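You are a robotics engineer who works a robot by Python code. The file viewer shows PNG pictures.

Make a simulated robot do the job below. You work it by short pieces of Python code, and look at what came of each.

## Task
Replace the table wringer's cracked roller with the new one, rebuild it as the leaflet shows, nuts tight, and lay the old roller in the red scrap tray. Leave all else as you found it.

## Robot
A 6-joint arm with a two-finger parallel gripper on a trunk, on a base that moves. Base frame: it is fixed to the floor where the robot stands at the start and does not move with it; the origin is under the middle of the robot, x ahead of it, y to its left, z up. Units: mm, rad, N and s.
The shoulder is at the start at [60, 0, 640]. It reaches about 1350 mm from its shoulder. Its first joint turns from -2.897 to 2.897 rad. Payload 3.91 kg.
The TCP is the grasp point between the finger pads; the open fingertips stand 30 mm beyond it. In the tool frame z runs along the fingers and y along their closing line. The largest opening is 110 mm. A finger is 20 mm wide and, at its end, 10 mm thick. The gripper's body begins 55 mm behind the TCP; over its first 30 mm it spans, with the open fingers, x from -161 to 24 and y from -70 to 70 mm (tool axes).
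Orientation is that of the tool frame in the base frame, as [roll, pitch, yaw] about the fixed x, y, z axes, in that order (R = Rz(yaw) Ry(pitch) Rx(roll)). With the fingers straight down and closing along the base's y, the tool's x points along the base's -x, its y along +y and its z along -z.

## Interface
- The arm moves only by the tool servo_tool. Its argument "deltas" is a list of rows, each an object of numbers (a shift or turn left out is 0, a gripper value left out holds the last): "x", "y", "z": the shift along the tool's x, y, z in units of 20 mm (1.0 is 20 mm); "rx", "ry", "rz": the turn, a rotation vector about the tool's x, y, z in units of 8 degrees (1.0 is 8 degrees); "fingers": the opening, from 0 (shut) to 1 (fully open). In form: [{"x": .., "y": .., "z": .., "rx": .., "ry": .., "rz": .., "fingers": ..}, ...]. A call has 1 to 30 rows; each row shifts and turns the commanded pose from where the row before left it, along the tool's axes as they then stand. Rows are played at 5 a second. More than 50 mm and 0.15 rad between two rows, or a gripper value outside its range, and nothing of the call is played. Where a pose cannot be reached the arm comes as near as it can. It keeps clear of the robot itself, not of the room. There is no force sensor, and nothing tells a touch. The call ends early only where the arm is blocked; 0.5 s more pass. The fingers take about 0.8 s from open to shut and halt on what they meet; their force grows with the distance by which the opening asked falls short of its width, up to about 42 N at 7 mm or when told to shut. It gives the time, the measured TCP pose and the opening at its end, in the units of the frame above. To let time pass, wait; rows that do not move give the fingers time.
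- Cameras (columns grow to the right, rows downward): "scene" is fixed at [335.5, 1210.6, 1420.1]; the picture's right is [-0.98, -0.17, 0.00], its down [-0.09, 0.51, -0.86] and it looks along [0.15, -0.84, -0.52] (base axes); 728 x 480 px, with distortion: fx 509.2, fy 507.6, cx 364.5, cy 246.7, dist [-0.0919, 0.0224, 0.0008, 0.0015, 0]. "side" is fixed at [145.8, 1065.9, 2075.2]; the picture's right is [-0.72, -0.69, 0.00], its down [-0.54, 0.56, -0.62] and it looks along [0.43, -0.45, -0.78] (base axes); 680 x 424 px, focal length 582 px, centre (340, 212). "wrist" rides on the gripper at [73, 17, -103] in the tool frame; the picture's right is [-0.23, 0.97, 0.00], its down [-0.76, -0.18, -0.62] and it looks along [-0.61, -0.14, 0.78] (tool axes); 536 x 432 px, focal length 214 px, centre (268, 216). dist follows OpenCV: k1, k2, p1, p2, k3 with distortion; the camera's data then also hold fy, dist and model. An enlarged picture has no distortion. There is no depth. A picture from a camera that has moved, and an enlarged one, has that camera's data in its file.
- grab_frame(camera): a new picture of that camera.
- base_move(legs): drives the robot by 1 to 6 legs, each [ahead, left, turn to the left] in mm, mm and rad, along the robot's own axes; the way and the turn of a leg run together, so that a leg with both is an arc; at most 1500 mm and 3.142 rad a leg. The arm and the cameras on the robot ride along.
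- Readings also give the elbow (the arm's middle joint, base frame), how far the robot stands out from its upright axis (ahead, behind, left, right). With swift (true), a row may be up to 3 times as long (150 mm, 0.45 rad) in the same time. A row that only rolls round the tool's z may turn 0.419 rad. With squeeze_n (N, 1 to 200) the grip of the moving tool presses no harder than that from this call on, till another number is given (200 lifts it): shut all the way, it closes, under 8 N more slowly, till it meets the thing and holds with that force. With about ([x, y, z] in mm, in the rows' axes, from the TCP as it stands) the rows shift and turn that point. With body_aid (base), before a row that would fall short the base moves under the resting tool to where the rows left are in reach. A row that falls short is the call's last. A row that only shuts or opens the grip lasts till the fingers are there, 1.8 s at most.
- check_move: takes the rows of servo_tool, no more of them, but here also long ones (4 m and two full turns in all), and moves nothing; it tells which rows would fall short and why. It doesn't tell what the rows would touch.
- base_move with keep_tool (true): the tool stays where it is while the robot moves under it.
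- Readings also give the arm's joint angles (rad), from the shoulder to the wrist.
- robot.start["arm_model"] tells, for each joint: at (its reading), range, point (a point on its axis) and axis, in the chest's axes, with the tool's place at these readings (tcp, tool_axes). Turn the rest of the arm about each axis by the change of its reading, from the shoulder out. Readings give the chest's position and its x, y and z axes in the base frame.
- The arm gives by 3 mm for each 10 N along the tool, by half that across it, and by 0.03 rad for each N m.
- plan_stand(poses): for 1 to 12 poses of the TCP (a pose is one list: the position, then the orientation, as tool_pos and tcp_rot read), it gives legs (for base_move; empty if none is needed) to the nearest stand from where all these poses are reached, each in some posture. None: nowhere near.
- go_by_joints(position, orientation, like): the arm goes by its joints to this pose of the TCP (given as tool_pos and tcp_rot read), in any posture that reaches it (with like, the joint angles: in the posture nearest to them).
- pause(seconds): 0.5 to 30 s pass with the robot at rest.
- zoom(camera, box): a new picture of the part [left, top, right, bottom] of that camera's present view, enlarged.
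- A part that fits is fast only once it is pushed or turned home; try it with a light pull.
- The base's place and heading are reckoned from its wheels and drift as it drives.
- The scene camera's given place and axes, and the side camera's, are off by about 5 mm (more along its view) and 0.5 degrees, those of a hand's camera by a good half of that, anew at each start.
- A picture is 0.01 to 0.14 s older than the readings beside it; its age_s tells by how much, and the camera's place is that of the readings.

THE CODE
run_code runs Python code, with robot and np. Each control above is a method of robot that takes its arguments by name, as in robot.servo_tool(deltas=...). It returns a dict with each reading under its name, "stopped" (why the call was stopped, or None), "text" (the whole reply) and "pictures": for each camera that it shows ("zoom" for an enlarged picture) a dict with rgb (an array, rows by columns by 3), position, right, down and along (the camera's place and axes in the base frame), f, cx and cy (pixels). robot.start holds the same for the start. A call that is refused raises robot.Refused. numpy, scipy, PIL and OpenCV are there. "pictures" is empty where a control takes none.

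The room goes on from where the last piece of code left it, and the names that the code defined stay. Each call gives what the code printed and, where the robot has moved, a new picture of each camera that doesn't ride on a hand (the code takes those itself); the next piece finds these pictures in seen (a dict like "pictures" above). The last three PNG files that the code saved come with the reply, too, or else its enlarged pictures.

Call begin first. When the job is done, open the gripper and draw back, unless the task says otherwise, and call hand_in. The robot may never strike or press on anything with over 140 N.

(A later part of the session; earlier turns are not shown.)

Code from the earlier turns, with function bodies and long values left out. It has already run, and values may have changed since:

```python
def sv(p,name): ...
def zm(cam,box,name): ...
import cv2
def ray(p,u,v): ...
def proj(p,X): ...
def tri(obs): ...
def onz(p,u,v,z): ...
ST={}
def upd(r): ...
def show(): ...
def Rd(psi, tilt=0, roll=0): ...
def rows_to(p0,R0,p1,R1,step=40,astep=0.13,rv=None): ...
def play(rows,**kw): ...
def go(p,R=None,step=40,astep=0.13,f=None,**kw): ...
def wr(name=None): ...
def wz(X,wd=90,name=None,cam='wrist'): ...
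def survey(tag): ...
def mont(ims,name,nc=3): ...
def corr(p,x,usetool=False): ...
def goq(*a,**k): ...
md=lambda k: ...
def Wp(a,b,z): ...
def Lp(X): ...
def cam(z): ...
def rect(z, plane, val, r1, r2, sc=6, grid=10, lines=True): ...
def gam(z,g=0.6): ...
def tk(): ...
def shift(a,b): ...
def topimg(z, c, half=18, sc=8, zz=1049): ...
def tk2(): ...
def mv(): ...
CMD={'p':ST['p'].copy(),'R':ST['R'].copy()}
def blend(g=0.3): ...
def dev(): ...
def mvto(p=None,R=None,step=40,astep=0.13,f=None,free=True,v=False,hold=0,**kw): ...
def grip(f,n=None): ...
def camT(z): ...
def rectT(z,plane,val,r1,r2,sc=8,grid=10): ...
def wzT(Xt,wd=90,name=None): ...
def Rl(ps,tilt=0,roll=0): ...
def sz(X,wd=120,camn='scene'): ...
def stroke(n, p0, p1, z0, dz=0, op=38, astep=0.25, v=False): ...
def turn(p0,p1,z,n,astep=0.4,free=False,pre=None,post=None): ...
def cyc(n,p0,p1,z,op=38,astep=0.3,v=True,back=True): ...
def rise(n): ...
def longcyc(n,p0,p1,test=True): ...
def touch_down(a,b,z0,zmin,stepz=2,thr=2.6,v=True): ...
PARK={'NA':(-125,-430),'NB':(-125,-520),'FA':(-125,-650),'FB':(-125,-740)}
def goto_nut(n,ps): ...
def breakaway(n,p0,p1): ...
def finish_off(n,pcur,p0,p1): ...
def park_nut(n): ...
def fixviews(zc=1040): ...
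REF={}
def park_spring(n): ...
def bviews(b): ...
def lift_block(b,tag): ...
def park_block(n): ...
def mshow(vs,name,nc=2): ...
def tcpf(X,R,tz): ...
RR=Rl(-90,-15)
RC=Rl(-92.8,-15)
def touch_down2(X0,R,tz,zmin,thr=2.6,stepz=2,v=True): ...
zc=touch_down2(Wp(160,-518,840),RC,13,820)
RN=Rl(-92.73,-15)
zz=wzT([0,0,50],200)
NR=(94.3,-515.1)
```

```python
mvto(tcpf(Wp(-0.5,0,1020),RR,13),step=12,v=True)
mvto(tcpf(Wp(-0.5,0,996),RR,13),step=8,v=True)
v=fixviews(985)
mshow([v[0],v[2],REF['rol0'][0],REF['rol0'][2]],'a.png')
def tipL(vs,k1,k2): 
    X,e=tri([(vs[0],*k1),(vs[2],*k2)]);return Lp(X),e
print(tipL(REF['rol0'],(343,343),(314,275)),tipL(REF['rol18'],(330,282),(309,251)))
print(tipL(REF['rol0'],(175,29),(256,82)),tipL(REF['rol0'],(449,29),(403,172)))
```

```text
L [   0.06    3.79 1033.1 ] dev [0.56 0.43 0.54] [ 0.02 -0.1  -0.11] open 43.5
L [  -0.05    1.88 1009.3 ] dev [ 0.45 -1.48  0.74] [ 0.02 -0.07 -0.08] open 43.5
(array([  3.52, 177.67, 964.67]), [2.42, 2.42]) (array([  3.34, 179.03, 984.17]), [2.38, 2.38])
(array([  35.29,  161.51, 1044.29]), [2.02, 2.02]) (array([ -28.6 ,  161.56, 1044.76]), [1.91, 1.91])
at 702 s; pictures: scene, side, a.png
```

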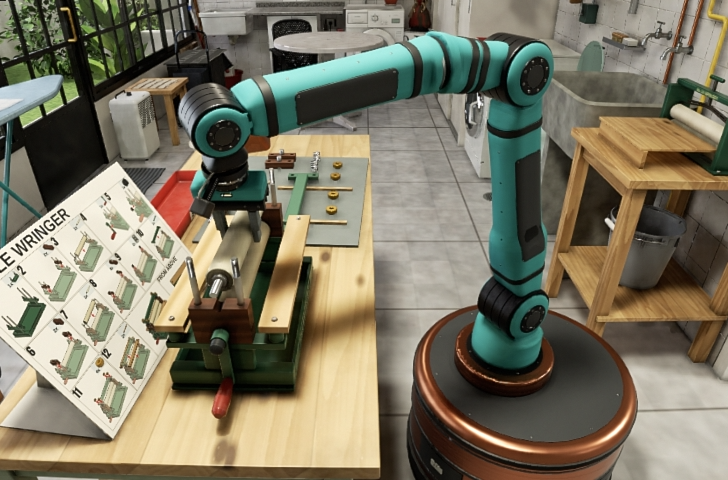

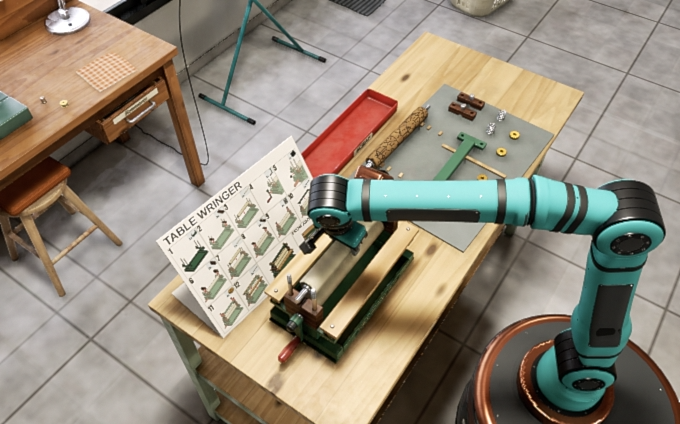

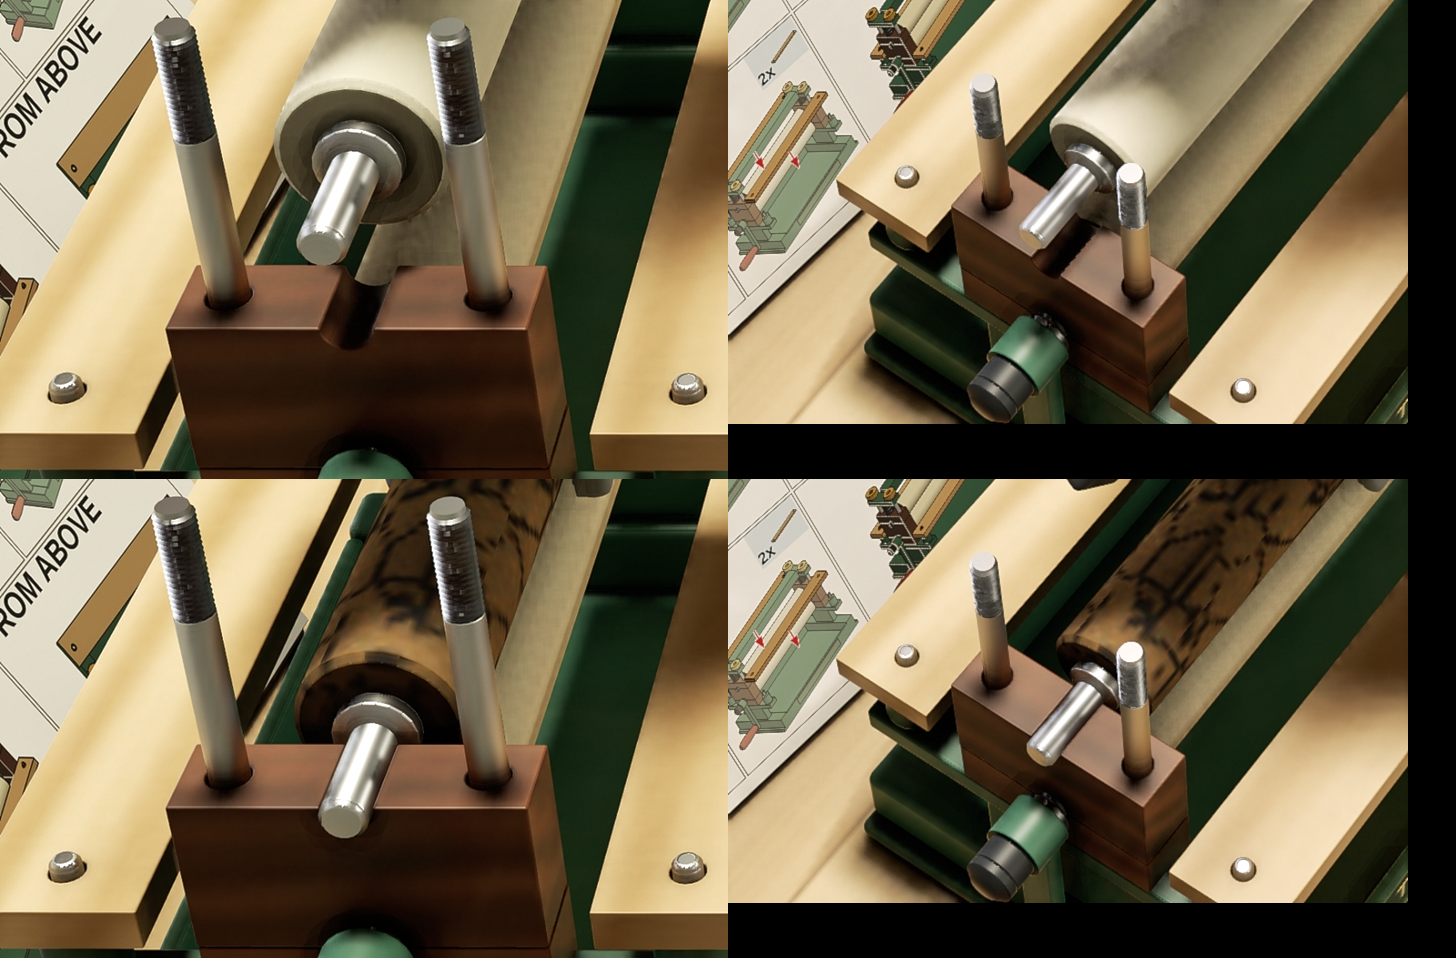

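```python
print(tipL(v,(320,248),(304,239)))
for z in (988,983,980,977,975):
    d=mvto(tcpf(Wp(-0.5,0,z),RR,13),step=4,free=False,v=True)
    if d[0][2]>2.5: break
v=fixviews(985)
mshow(v,'a.png')
```

```text
(array([  3.3 , 181.03, 995.69]), [2.46, 2.46])
L [   0.59    5.83 1000.5 ] dev [ 1.09  2.47 -0.06] [ 0.01 -0.05 -0.05] open 43.5
L [ -1.01   4.67 994.5 ] dev [-0.51  1.31 -1.06] [ 0.01 -0.05 -0.05] open 43.5
L [ -1.38   3.01 993.2 ] dev [-0.88 -0.35  0.64] [ 0.01 -0.05 -0.05] open 43.5
L [ -0.71   2.8  989.3 ] dev [-0.21 -0.56 -0.26] [ 0.01 -0.05 -0.05] open 43.5
L [ -1.     4.16 989.9 ] dev [-0.5   0.8   2.34] [ 0.01 -0.05 -0.05] open 43.5
at 705 s; pictures: scene, side, a.png
```

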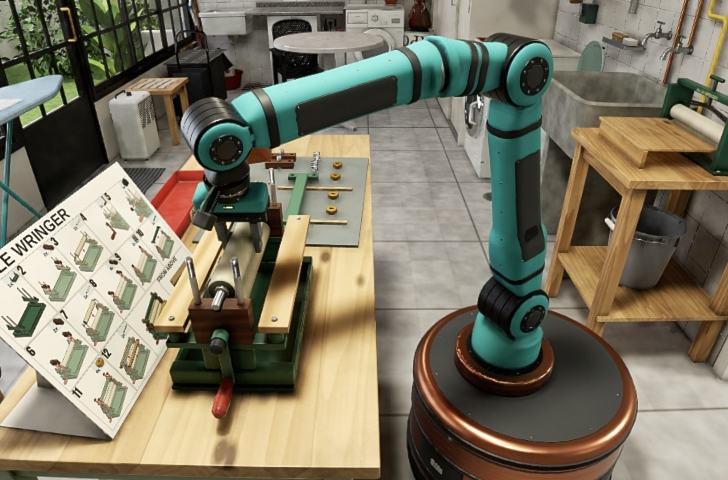

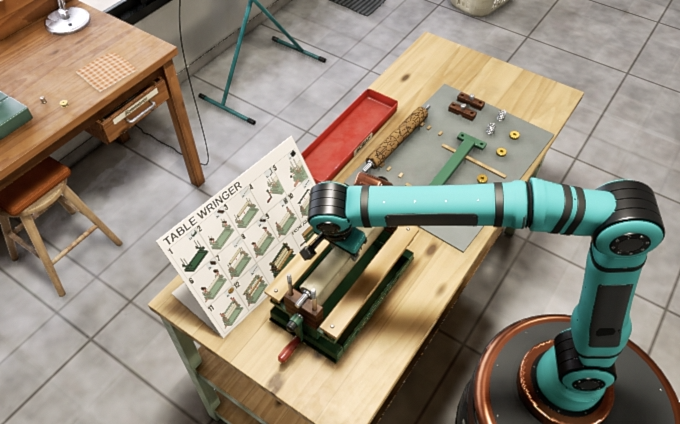

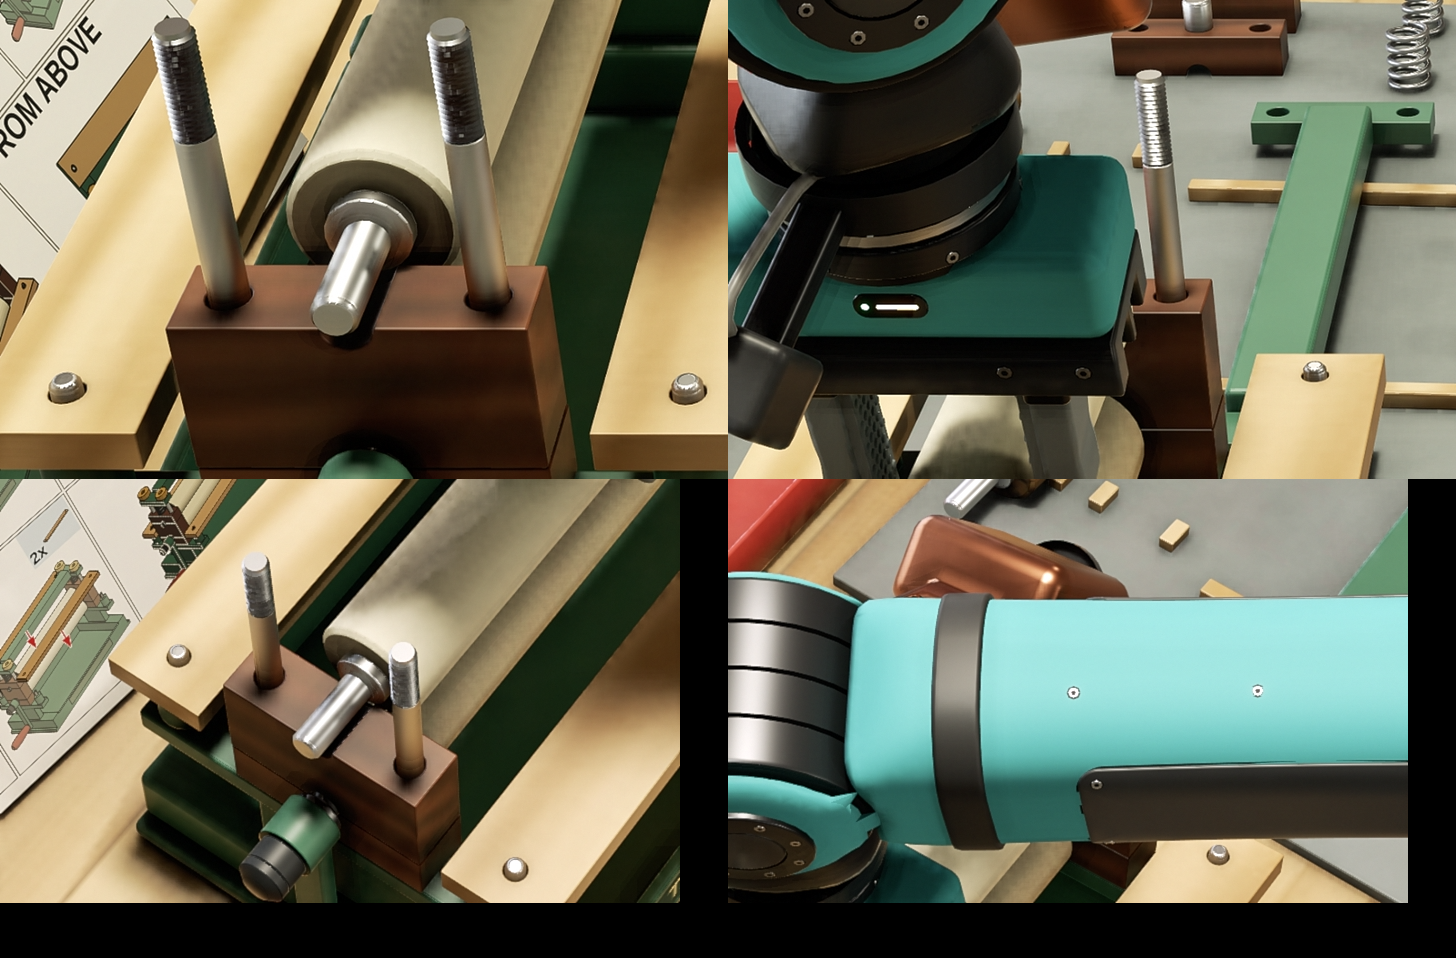

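```python
print(tipL(v,(332,318),(307,268)))
def crop(z,c,h=60,s=4):
    return cv2.resize(z['rgb'][c[1]-h:c[1]+h,c[0]-h:c[0]+h],None,fx=s,fy=s,interpolation=cv2.INTER_CUBIC)
mont([crop(v[0],(340,320)),crop(REF['rol0'][0],(340,320)),crop(REF['rol18'][0],(340,320)),crop(v[2],(340,240)),crop(REF['rol0'][2],(340,240)),crop(REF['rol18'][2],(340,240))],'a.png',3)
```

```text
(array([  3.54, 181.07, 974.91]), [2.57, 2.57])
at 705 s; pictures: a.png
```

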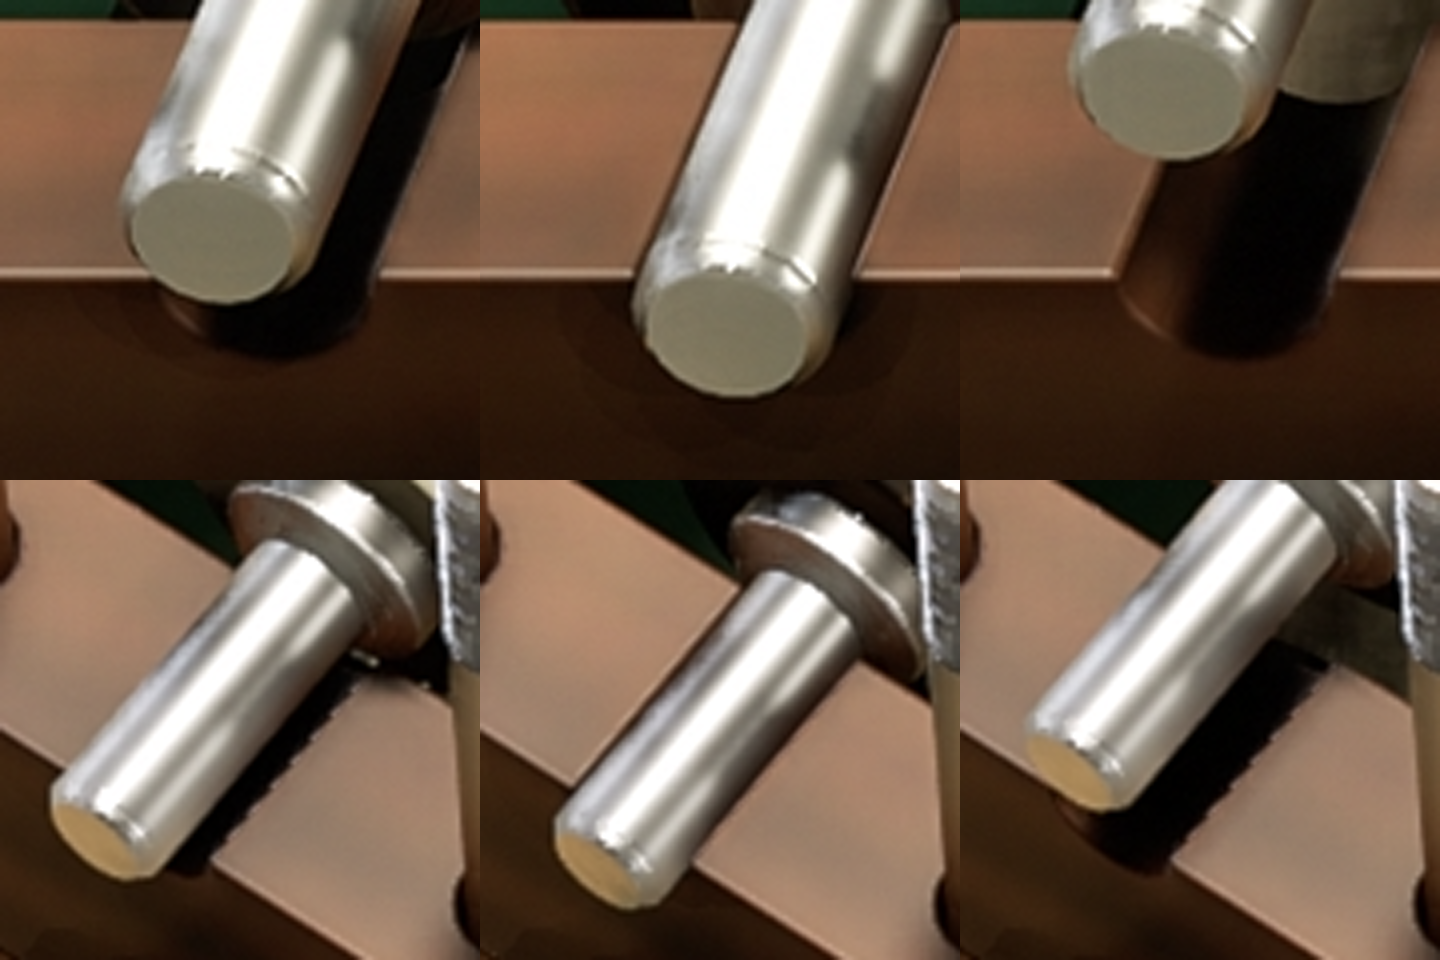

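```python
print(tipL(v,(332.75,320),(304.3,269.5)),tipL(REF['rol0'],(341.75,343.75),(310,277)),tipL(REF['rol18'],(330.5,284.5),(308.25,253)))
```

```text
(array([  3.38, 182.29, 975.35]), [2.18, 2.18]) (array([  3.34, 179.76, 966.17]), [2.13, 2.13]) (array([  3.1 , 179.75, 983.98]), [2.34, 2.34])
at 705 s; pictures: none, as the robot has not moved
```

```python
mvto(tcpf(Wp(-0.5,0,981),RR,13),step=4,free=False,v=True)
mvto(tcpf(Wp(-0.5,-2.5,981),RR,13),step=2,free=False,v=True)
for z in (977,974,971,969,967,965):
    d=mvto(tcpf(Wp(-0.5,-2.5,z),RR,13),step=4,free=False,v=True)
    if d[0][2]>2.8: break
v=fixviews(985)
mont([crop(v[0],(340,320)),crop(REF['rol0'][0],(340,320)),crop(v[2],(340,240)),crop(REF['rol0'][2],(340,240))],'a.png',2)
```

```text
L [ -1.83   3.39 994.2 ] dev [-1.33  0.02  0.64] [ 0.01 -0.05 -0.05] open 43.5
L [ -2.2    1.12 993.8 ] dev [-1.7   0.25  0.24] [ 0.01 -0.05 -0.05] open 43.5
L [ -2.31   0.43 991.3 ] dev [-1.81 -0.44  1.74] [ 0.01 -0.05 -0.05] open 43.5
L [ -1.06   0.63 986.5 ] dev [-0.56 -0.24 -0.06] [ 0.01 -0.05 -0.05] open 43.5
L [ -0.77   1.19 983.  ] dev [-0.27  0.32 -0.56] [-0.05 -0.05 -0.05] open 43.5
L [ -1.1    1.04 981.  ] dev [-0.6   0.17 -0.56] [-0.45 -0.05  0.06] open 43.5
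L [ -1.33   0.87 980.9 ] dev [-0.83  0.01  1.34] [-0.45 -0.16  0.09] open 43.5
L [ -0.89   2.32 979.6 ] dev [-0.39  1.46  2.04] [-0.16 -0.21  0.22] open 43.5
at 710 s; pictures: scene, side, a.png
```

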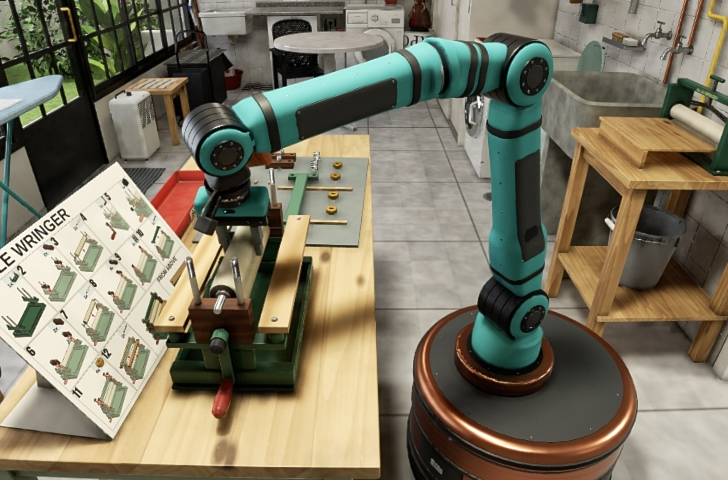

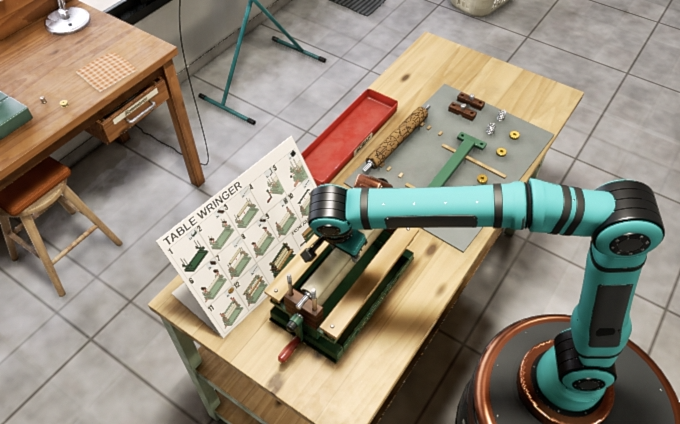

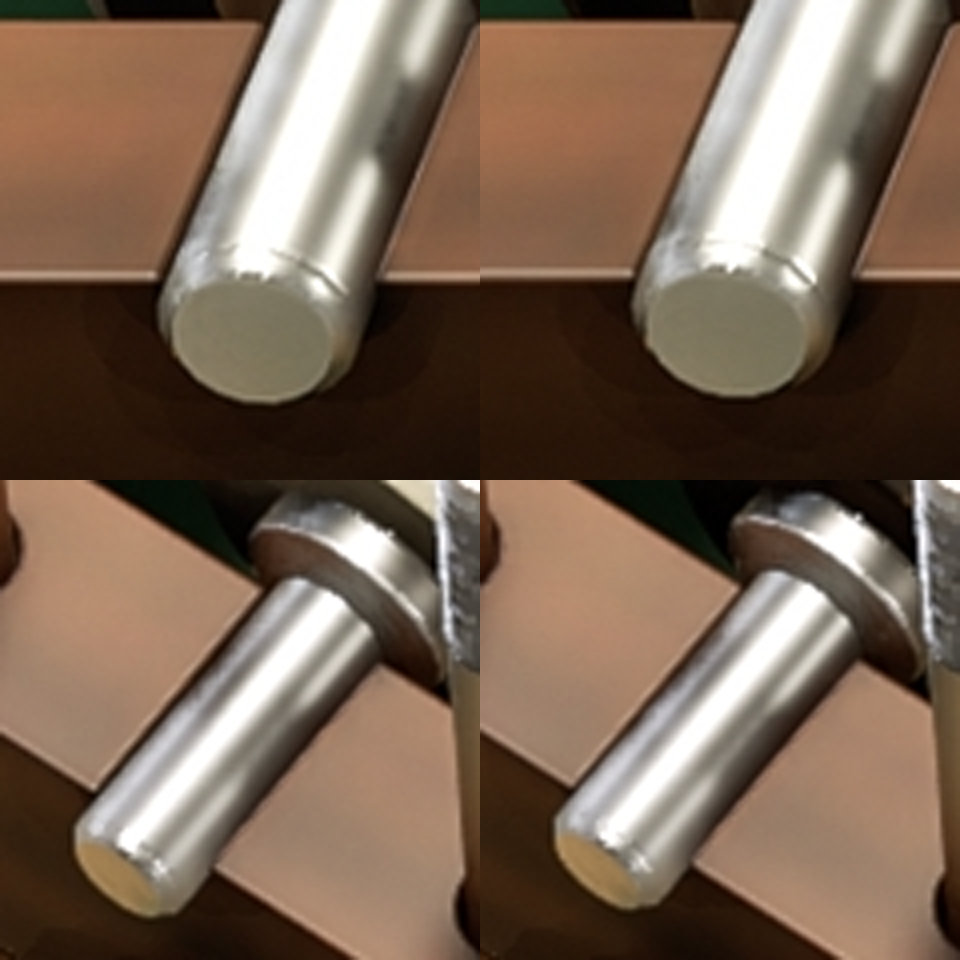

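```python
mvto(tcpf(Wp(-0.5,-2,966.5),RR,13),free=False);grip(60)
mvto(tcpf(Wp(-0.5,-2,1090),RR,13),step=20)
rv2=[]
mvto(Wp(0,80,1100),Rl(-90),f=102,step=45);mvto(Wp(0,80,1100),v=True);rv2.append(wz(Wp(0,150,968),140))
mvto(Wp(0,-220,1100),step=45);mvto(Wp(0,-220,1100),v=True);rv2.append(wz(Wp(0,-150,968),140))
mont([rect(gam(rv2[1]),'z',967.5,(-60,60),(-195,-110),sc=6),rect(gam(rv2[0]),'z',967.5,(-60,60),(110,195),sc=6),sz(Wp(0,-160,985),114,'side')['rgb'],sz(Wp(0,-160,985))['rgb']],'a.png',2)
```

```text
L [  -0.74   79.9  1099.  ] dev [-0.74 -0.1  -1.  ] [0.21 0.18 0.03] open 102.1
L [  -0.61 -220.41 1101.3 ] dev [-0.61 -0.41  1.3 ] [0.1  0.01 0.01] open 102.1
at 718 s; pictures: scene, side, a.png
```

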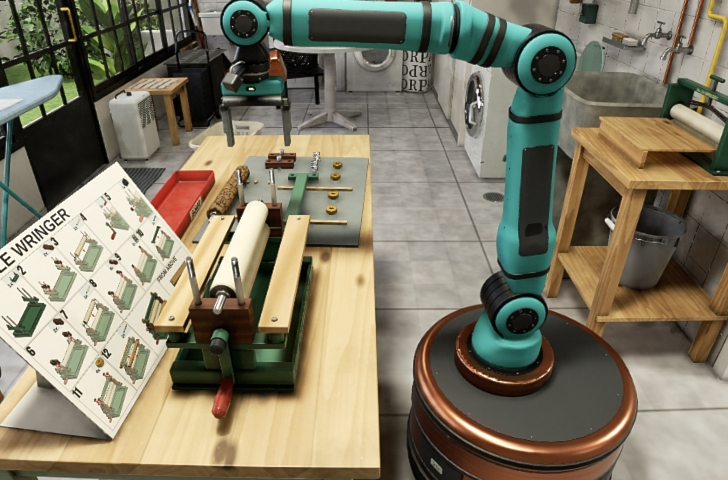

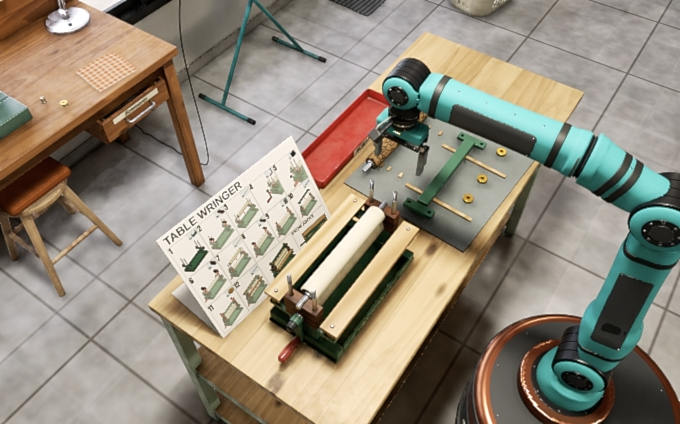

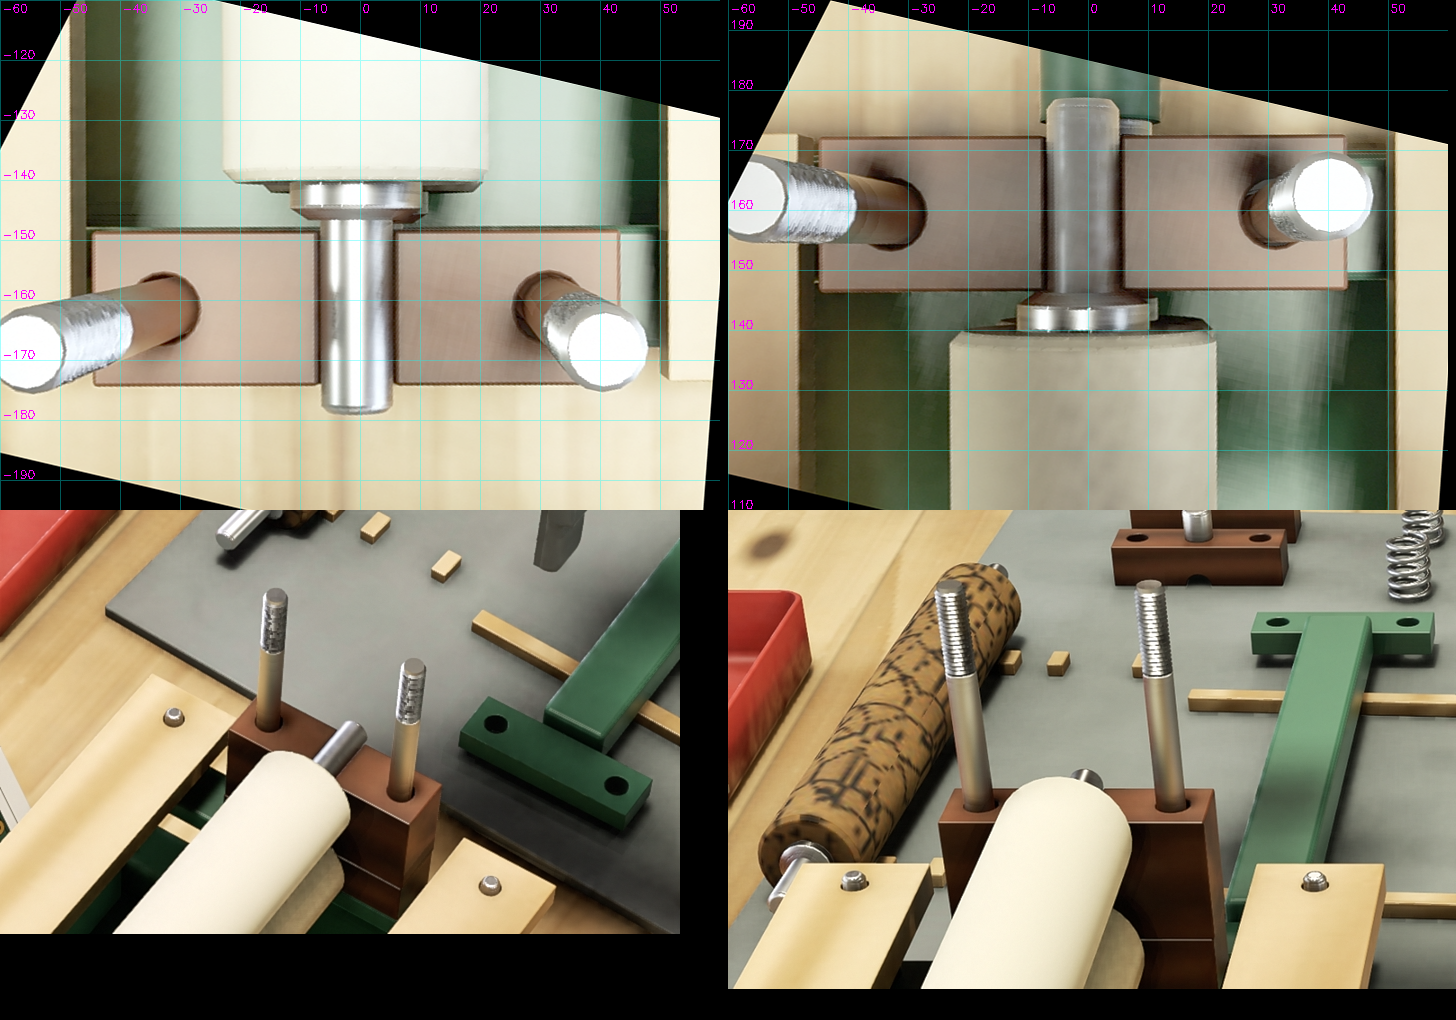

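```python
def planeT(z,zt,xr,yr,sc=8):
    q=camT(z);Y,X=np.meshgrid(np.arange(yr[0],yr[1],1/sc),np.arange(xr[0],xr[1],1/sc))
    uv=proj(q,np.stack([X,Y,np.full_like(X,zt)],-1)).astype(np.float32)
    g=cv2.cvtColor(gam(z,0.5)['rgb'],cv2.COLOR_RGB2GRAY)
    return cv2.remap(g,uv[...,0],uv[...,1],cv2.INTER_CUBIC)
def shiftT(ref,now,zt,xr,yr,m=5,sc=8):
    T=planeT(ref,zt,xr,yr,sc);I=planeT(now,zt,(xr[0]-m,xr[1]+m),(yr[0]-m,yr[1]+m),sc)
    def e(A):
        A=cv2.GaussianBlur(A.astype(np.float32),(0,0),1.5);return np.sqrt(np.hypot(cv2.Sobel(A,cv2.CV_32F,1,0),cv2.Sobel(A,cv2.CV_32F,0,1))).astype(np.float32)
    M=cv2.matchTemplate(e(I),e(T),cv2.TM_CCOEFF_NORMED);i,j=np.unravel_index(M.argmax(),M.shape)
    return np.array([i/sc-m,j/sc-m]),round(float(M.max()),2)
def fetch_block(n,b):
    a0,b0=PARK[n];a0+=1
    mvto(Wp(a0,b0,1100),Rl(-90),f=102,step=45)
    mvto(Wp(a0,b0,885),step=40)
    mvto(Wp(a0,b0,855),step=15);mvto(Wp(a0,b0,841.5),step=7);mvto(Wp(a0,b0,841.5),v=True)
    print(grip(0,200),dev())
    mvto(Wp(a0,b0,860),step=8,free=False)
    mvto(Wp(a0,b0,1125),step=35)
    mvto(Wp(-0.2,b,1125),step=35,v=True)
    mvto(Wp(-0.2,b,1100),step=12,v=True)
    mvto(Wp(-0.2,b,1088),step=6,v=True)
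def cmp_block(n,b):
    v=bviews(b);r=REF[n+'86']
    s1=shiftT(r[0],v[0],10,(-16,16),(-46,46));zt=CMD['p'][2]-967.5
    print('in hand',s1)
    mshow([v[1],r[1],v[2],r[2]],'a.png',2)
    mont([rectT(gam(v[0],0.5),'z',10,(-55,55),(-20,60),sc=7),rectT(gam(r[0],0.5),'z',10,(-55,55),(-20,60),sc=7)],'b.png',2)
    return v
fetch_block('bN',160)
mvto(Wp(-0.2,160,1086),v=True)
v=cmp_block('bN',160)
```

```text
L [  55.2  -745.46  841.4 ] dev [-0.8  -0.46 -0.1 ] [0.06 0.02 0.02] open 102.1
86.6 (array([-0.55, -0.22,  0.53]), array([-0.3 , -0.34,  0.01]))
L [  -1.17  160.82 1121.1 ] dev [-0.97  0.82 -3.9 ] [-0.33 -0.24  0.01] open 86.6
L [   0.06  161.53 1096.7 ] dev [ 0.26  1.53 -3.3 ] [-0.23 -0.05  0.01] open 86.6
L [   0.16  160.91 1087.3 ] dev [ 0.36  0.91 -0.7 ] [-0.16 -0.04  0.  ] open 86.6
L [   0.59  161.04 1084.9 ] dev [ 0.79  1.04 -1.1 ] [-0.11 -0.03  0.  ] open 86.6
in hand (array([ 0.88, -0.12]), 0.82)
at 739 s; pictures: scene, side, a.png, b.png
```

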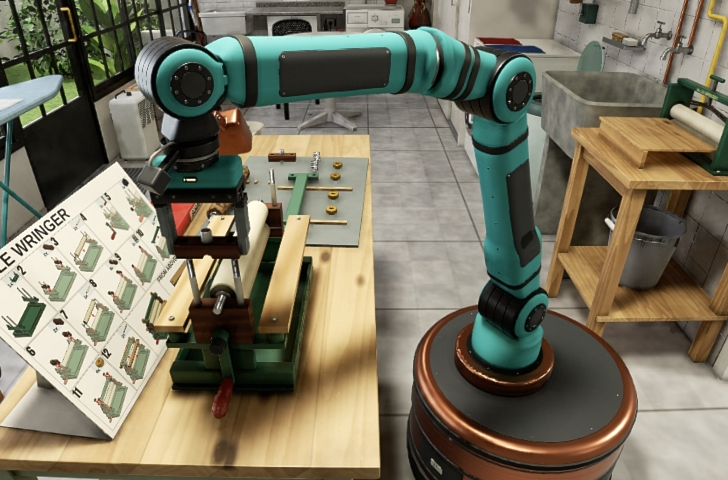

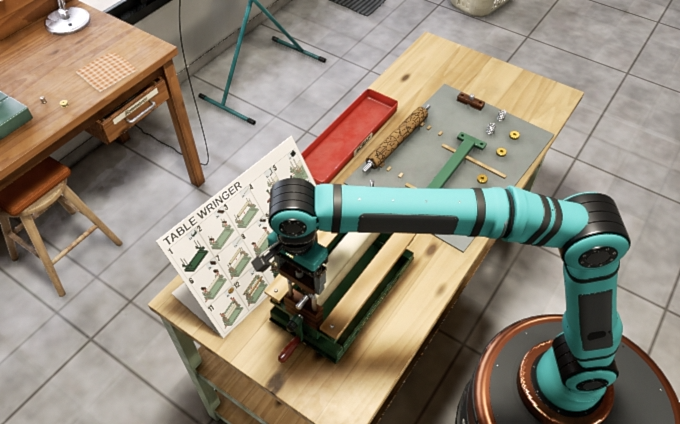

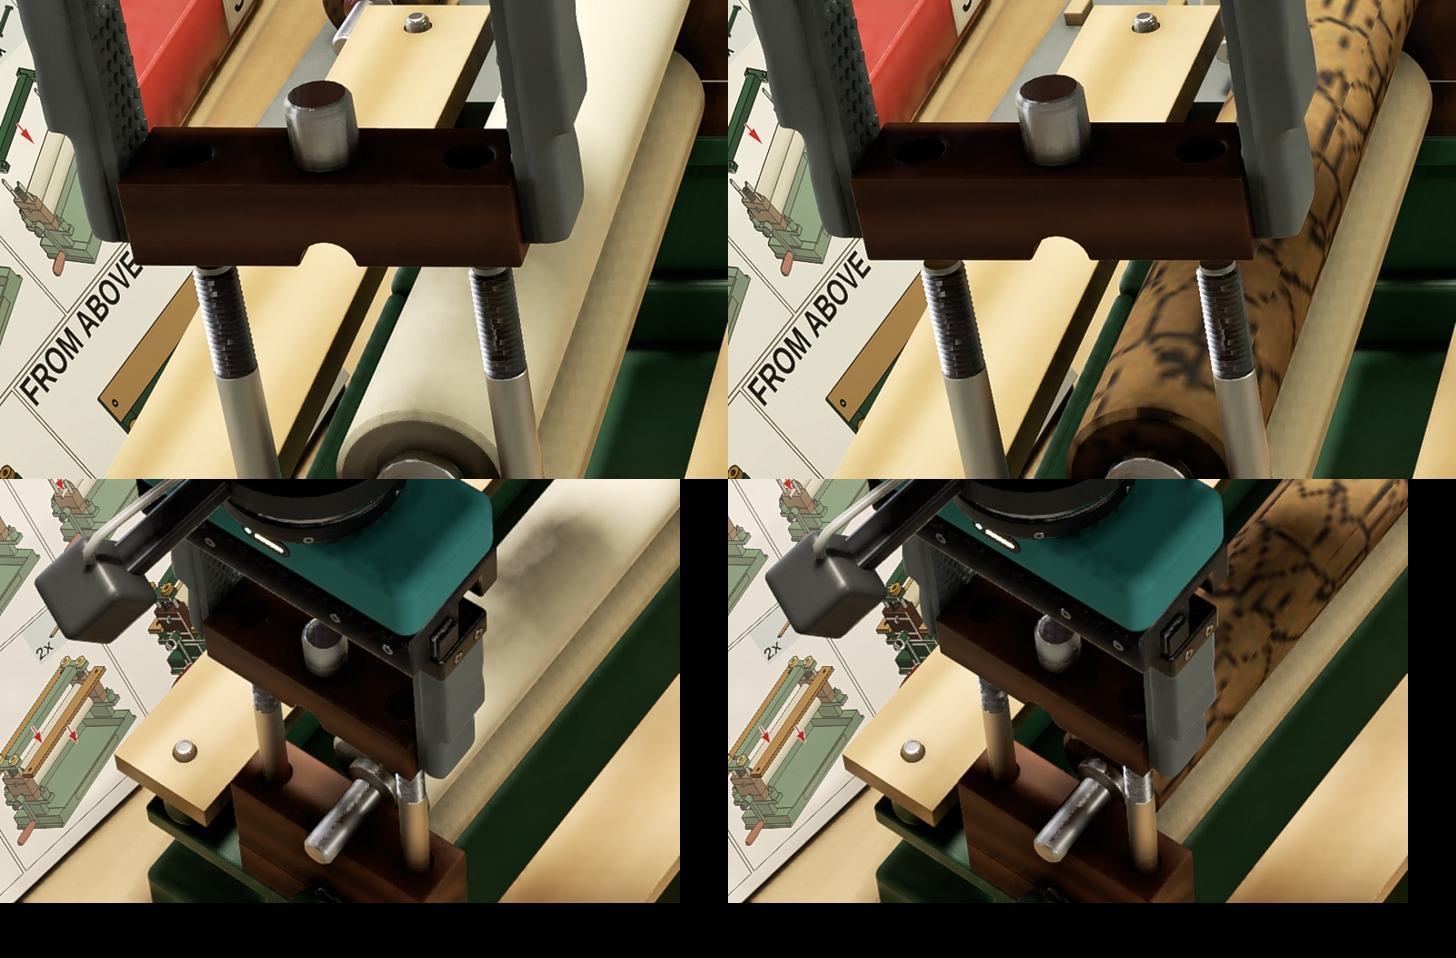

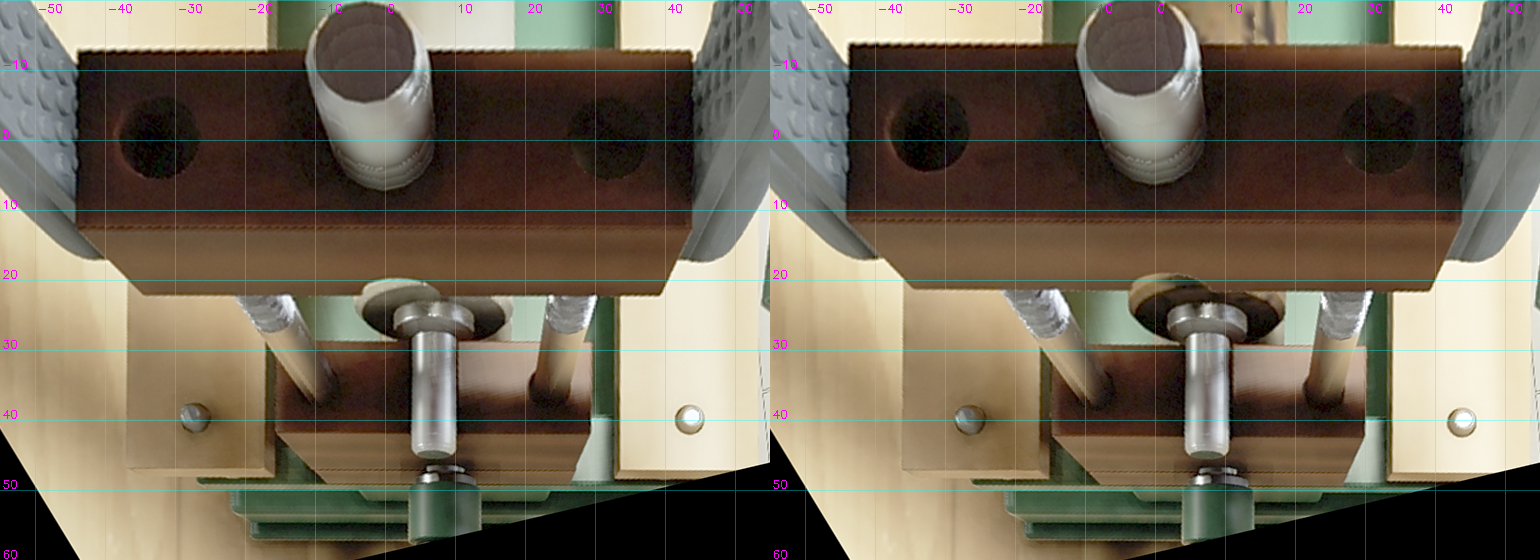

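```python
def lower_block(a,b,zs):
    for z in zs:
        d=mvto(Wp(a,b,z),step=5,free=False,v=True)
        if d[0][2]>3.2: return False
    return True
mvto(Wp(-1.4,159,1086),free=False,v=True)
ok=lower_block(-1.4,159,(1082,1079,1076,1072,1066));print(ok)
v=bviews(160);mshow([v[1],REF['bN74'][1]],'a.png')
```

```text
L [  -0.39  158.16 1084.7 ] dev [ 1.01 -0.84 -1.3 ] [-0.08 -0.02  0.  ] open 86.6
L [  -1.6   158.15 1080.6 ] dev [-0.2  -0.85 -1.4 ] [-0.08 -0.02  0.  ] open 86.6
L [  -2.34  157.97 1077.9 ] dev [-0.94 -1.03 -1.1 ] [-0.08 -0.02  0.  ] open 86.6
L [  -0.57  157.68 1078.1 ] dev [ 0.83 -1.32  2.1 ] [ 0.04 -0.02 -0.06] open 86.6
L [  -0.6   158.09 1070.8 ] dev [ 0.8  -0.91 -1.2 ] [-0.08 -0.25  0.  ] open 86.6
L [  -0.6   158.09 1067.1 ] dev [ 0.8  -0.91  1.1 ] [ 0.04 -0.25  0.  ] open 86.6
True
at 742 s; pictures: scene, side, a.png
```

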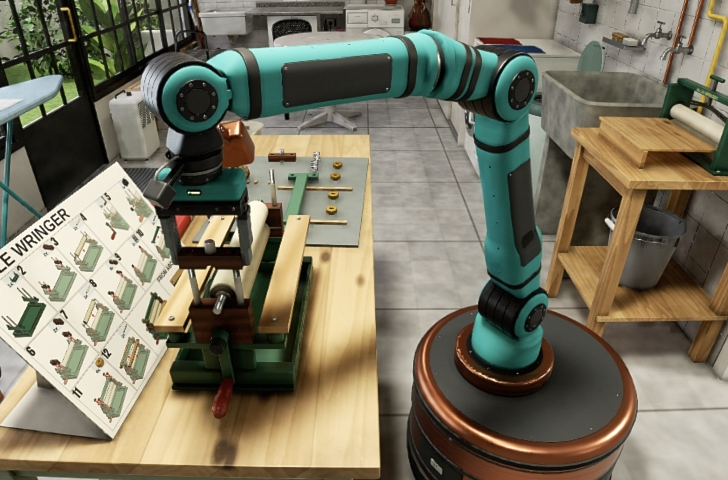

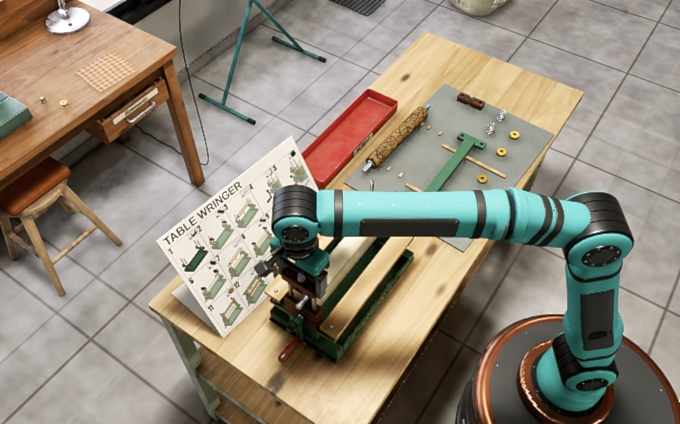

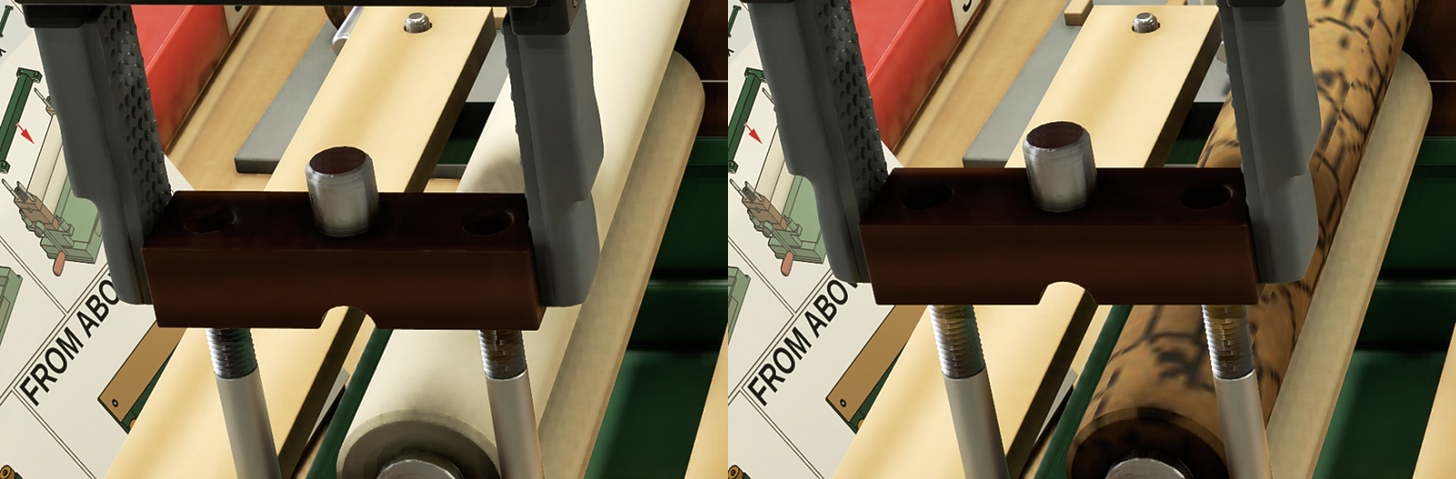

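```python
ok=lower_block(-0.8,159.5,(1056,1046,1036,1026));print(ok)
if ok: ok=lower_block(-0.6,160,(1016,1010,1006,1003,1001,999,997));print(ok)
v=bviews(160);v2=sz(Wp(0,160,1010))
mshow([v[0],REF['bN0'][0],v2,REF['sprN24'][1]],'a.png')
```

```text
L [  -0.23  159.15 1056.  ] dev [ 0.57 -0.35  0.  ] [-0.08 -0.13  0.  ] open 86.6
L [  -0.43  157.86 1045.  ] dev [ 0.37 -1.64 -1.  ] [ 0.04 -0.19  0.17] open 86.6
L [  -1.31  158.11 1036.7 ] dev [-0.51 -1.39  0.7 ] [ 0.15 -0.3   0.17] open 86.6
L [  -1.34  158.52 1027.  ] dev [-0.54 -0.98  1.  ] [ 0.15 -0.19  0.17] open 86.6
True
L [  -0.03  160.33 1016.5 ] dev [0.57 0.33 0.5 ] [-0.02 -0.25  0.06] open 86.6
L [  -0.8   158.73 1010.  ] dev [-0.2  -1.27  0.  ] [-0.02 -0.13  0.06] open 86.6
L [  -1.69  158.27 1008.1 ] dev [-1.09 -1.73  2.1 ] [-0.02 -0.13  0.06] open 86.6
L [  -0.32  159.16 1004.9 ] dev [ 0.28 -0.84  1.9 ] [-0.02 -0.13 -0.06] open 86.6
L [  -0.35  157.75 1003.7 ] dev [ 0.25 -2.25  2.7 ] [ 0.09 -0.25  0.06] open 86.6
L [ -0.36 159.57 999.3 ] dev [ 0.24 -0.43  0.3 ] [ 0.09 -0.13  0.06] open 86.6
L [ -0.28 159.46 999.2 ] dev [ 0.32 -0.54  2.2 ] [ 0.15 -0.02  0.  ] open 86.6
True
at 749 s; pictures: scene, side, a.png
```

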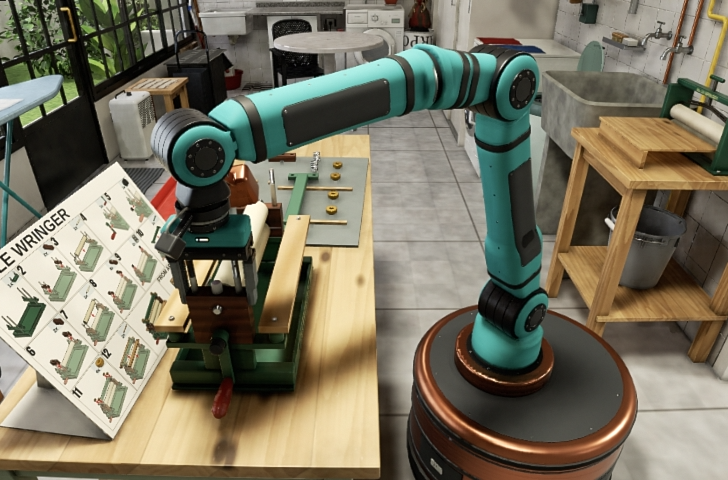

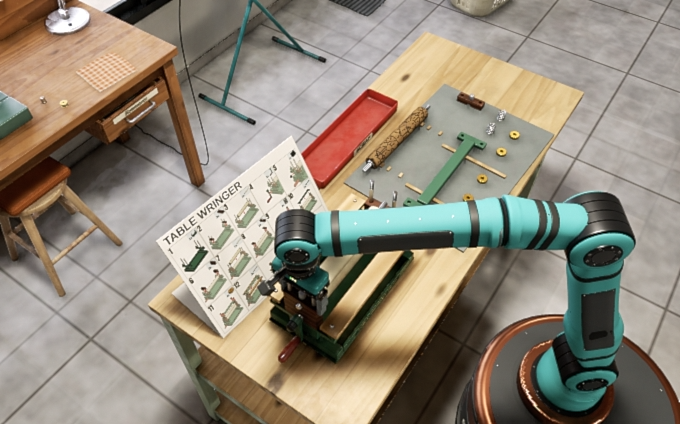

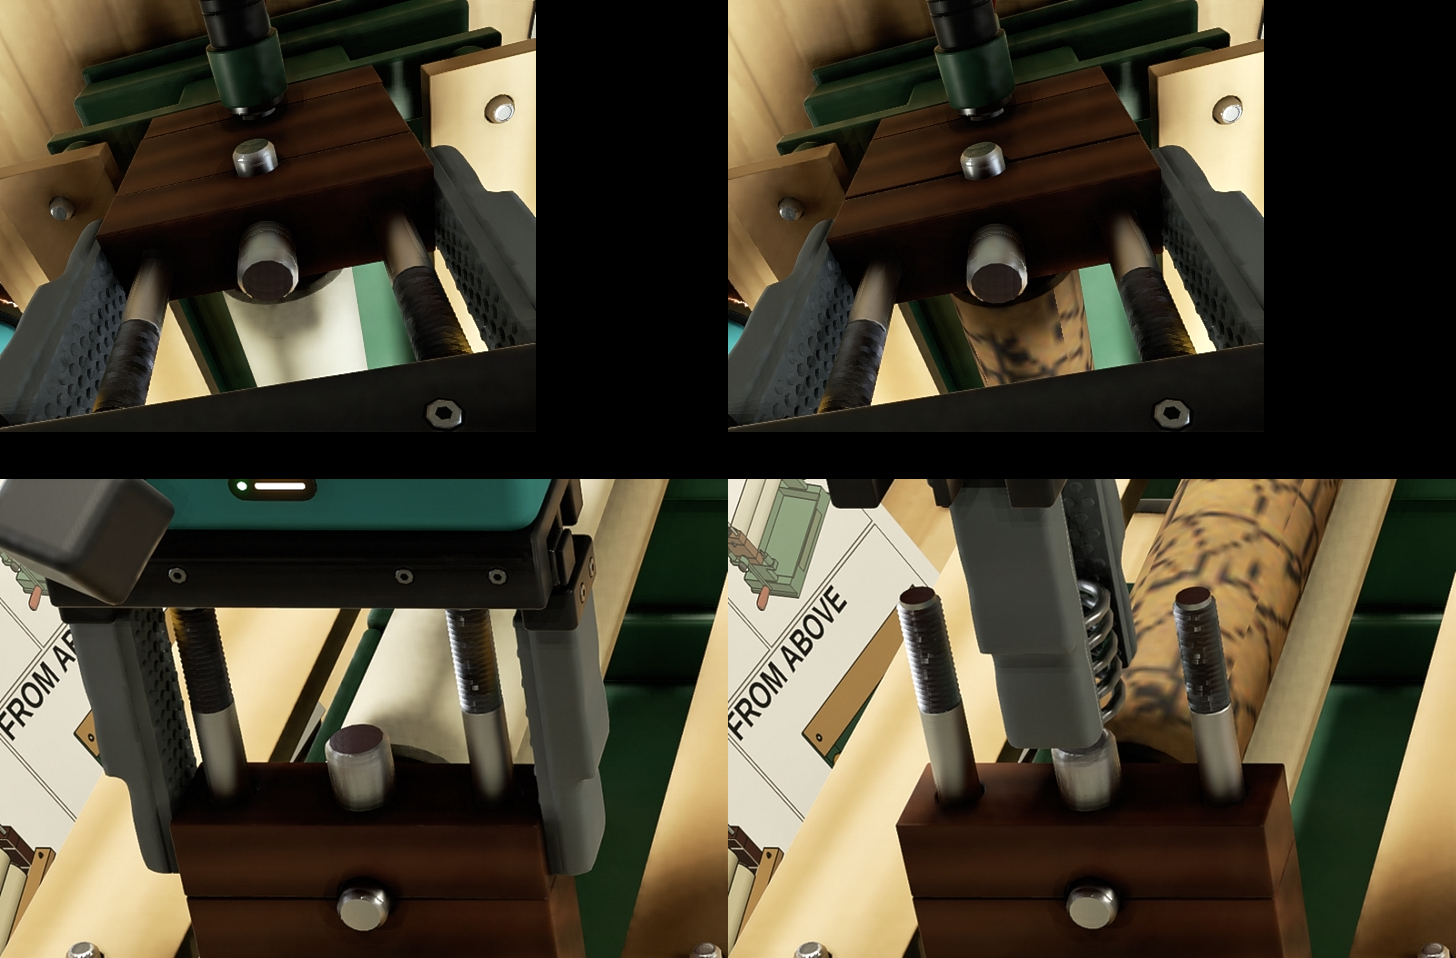

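```python
mvto(Wp(-0.4,159.7,999),free=False);grip(102)
mvto(Wp(-0.4,159.7,1110),step=25)
mvto(Wp(20,-400,1125),step=45)
fetch_block('bF',-160.3)
mvto(Wp(-0.2,-160.3,1086),v=True)
v=cmp_block('bF',-160.3)
```

```text
L [  56.24 -805.1   841.9 ] dev [ 0.24 -0.1   0.4 ] [-0.01 -0.01  0.  ] open 101.8
86.8 (array([ 0.15,  1.05, -1.02]), array([0.22, 0.12, 0.  ]))
L [   1.34 -161.05 1123.8 ] dev [ 1.54 -0.75 -1.2 ] [0.04 0.08 0.  ] open 86.8
L [  -1.71 -159.24 1100.1 ] dev [-1.51  1.06  0.1 ] [0.03 0.06 0.  ] open 86.8
L [  -0.49 -160.45 1087.9 ] dev [-0.29 -0.15 -0.1 ] [0.02 0.04 0.  ] open 86.8
L [  -1.28 -160.32 1087.3 ] dev [-1.08 -0.02  1.3 ] [0.01 0.03 0.  ] open 86.8
in hand (array([0.38, 0.12]), 0.81)
at 775 s; pictures: scene, side, a.png, b.png
```

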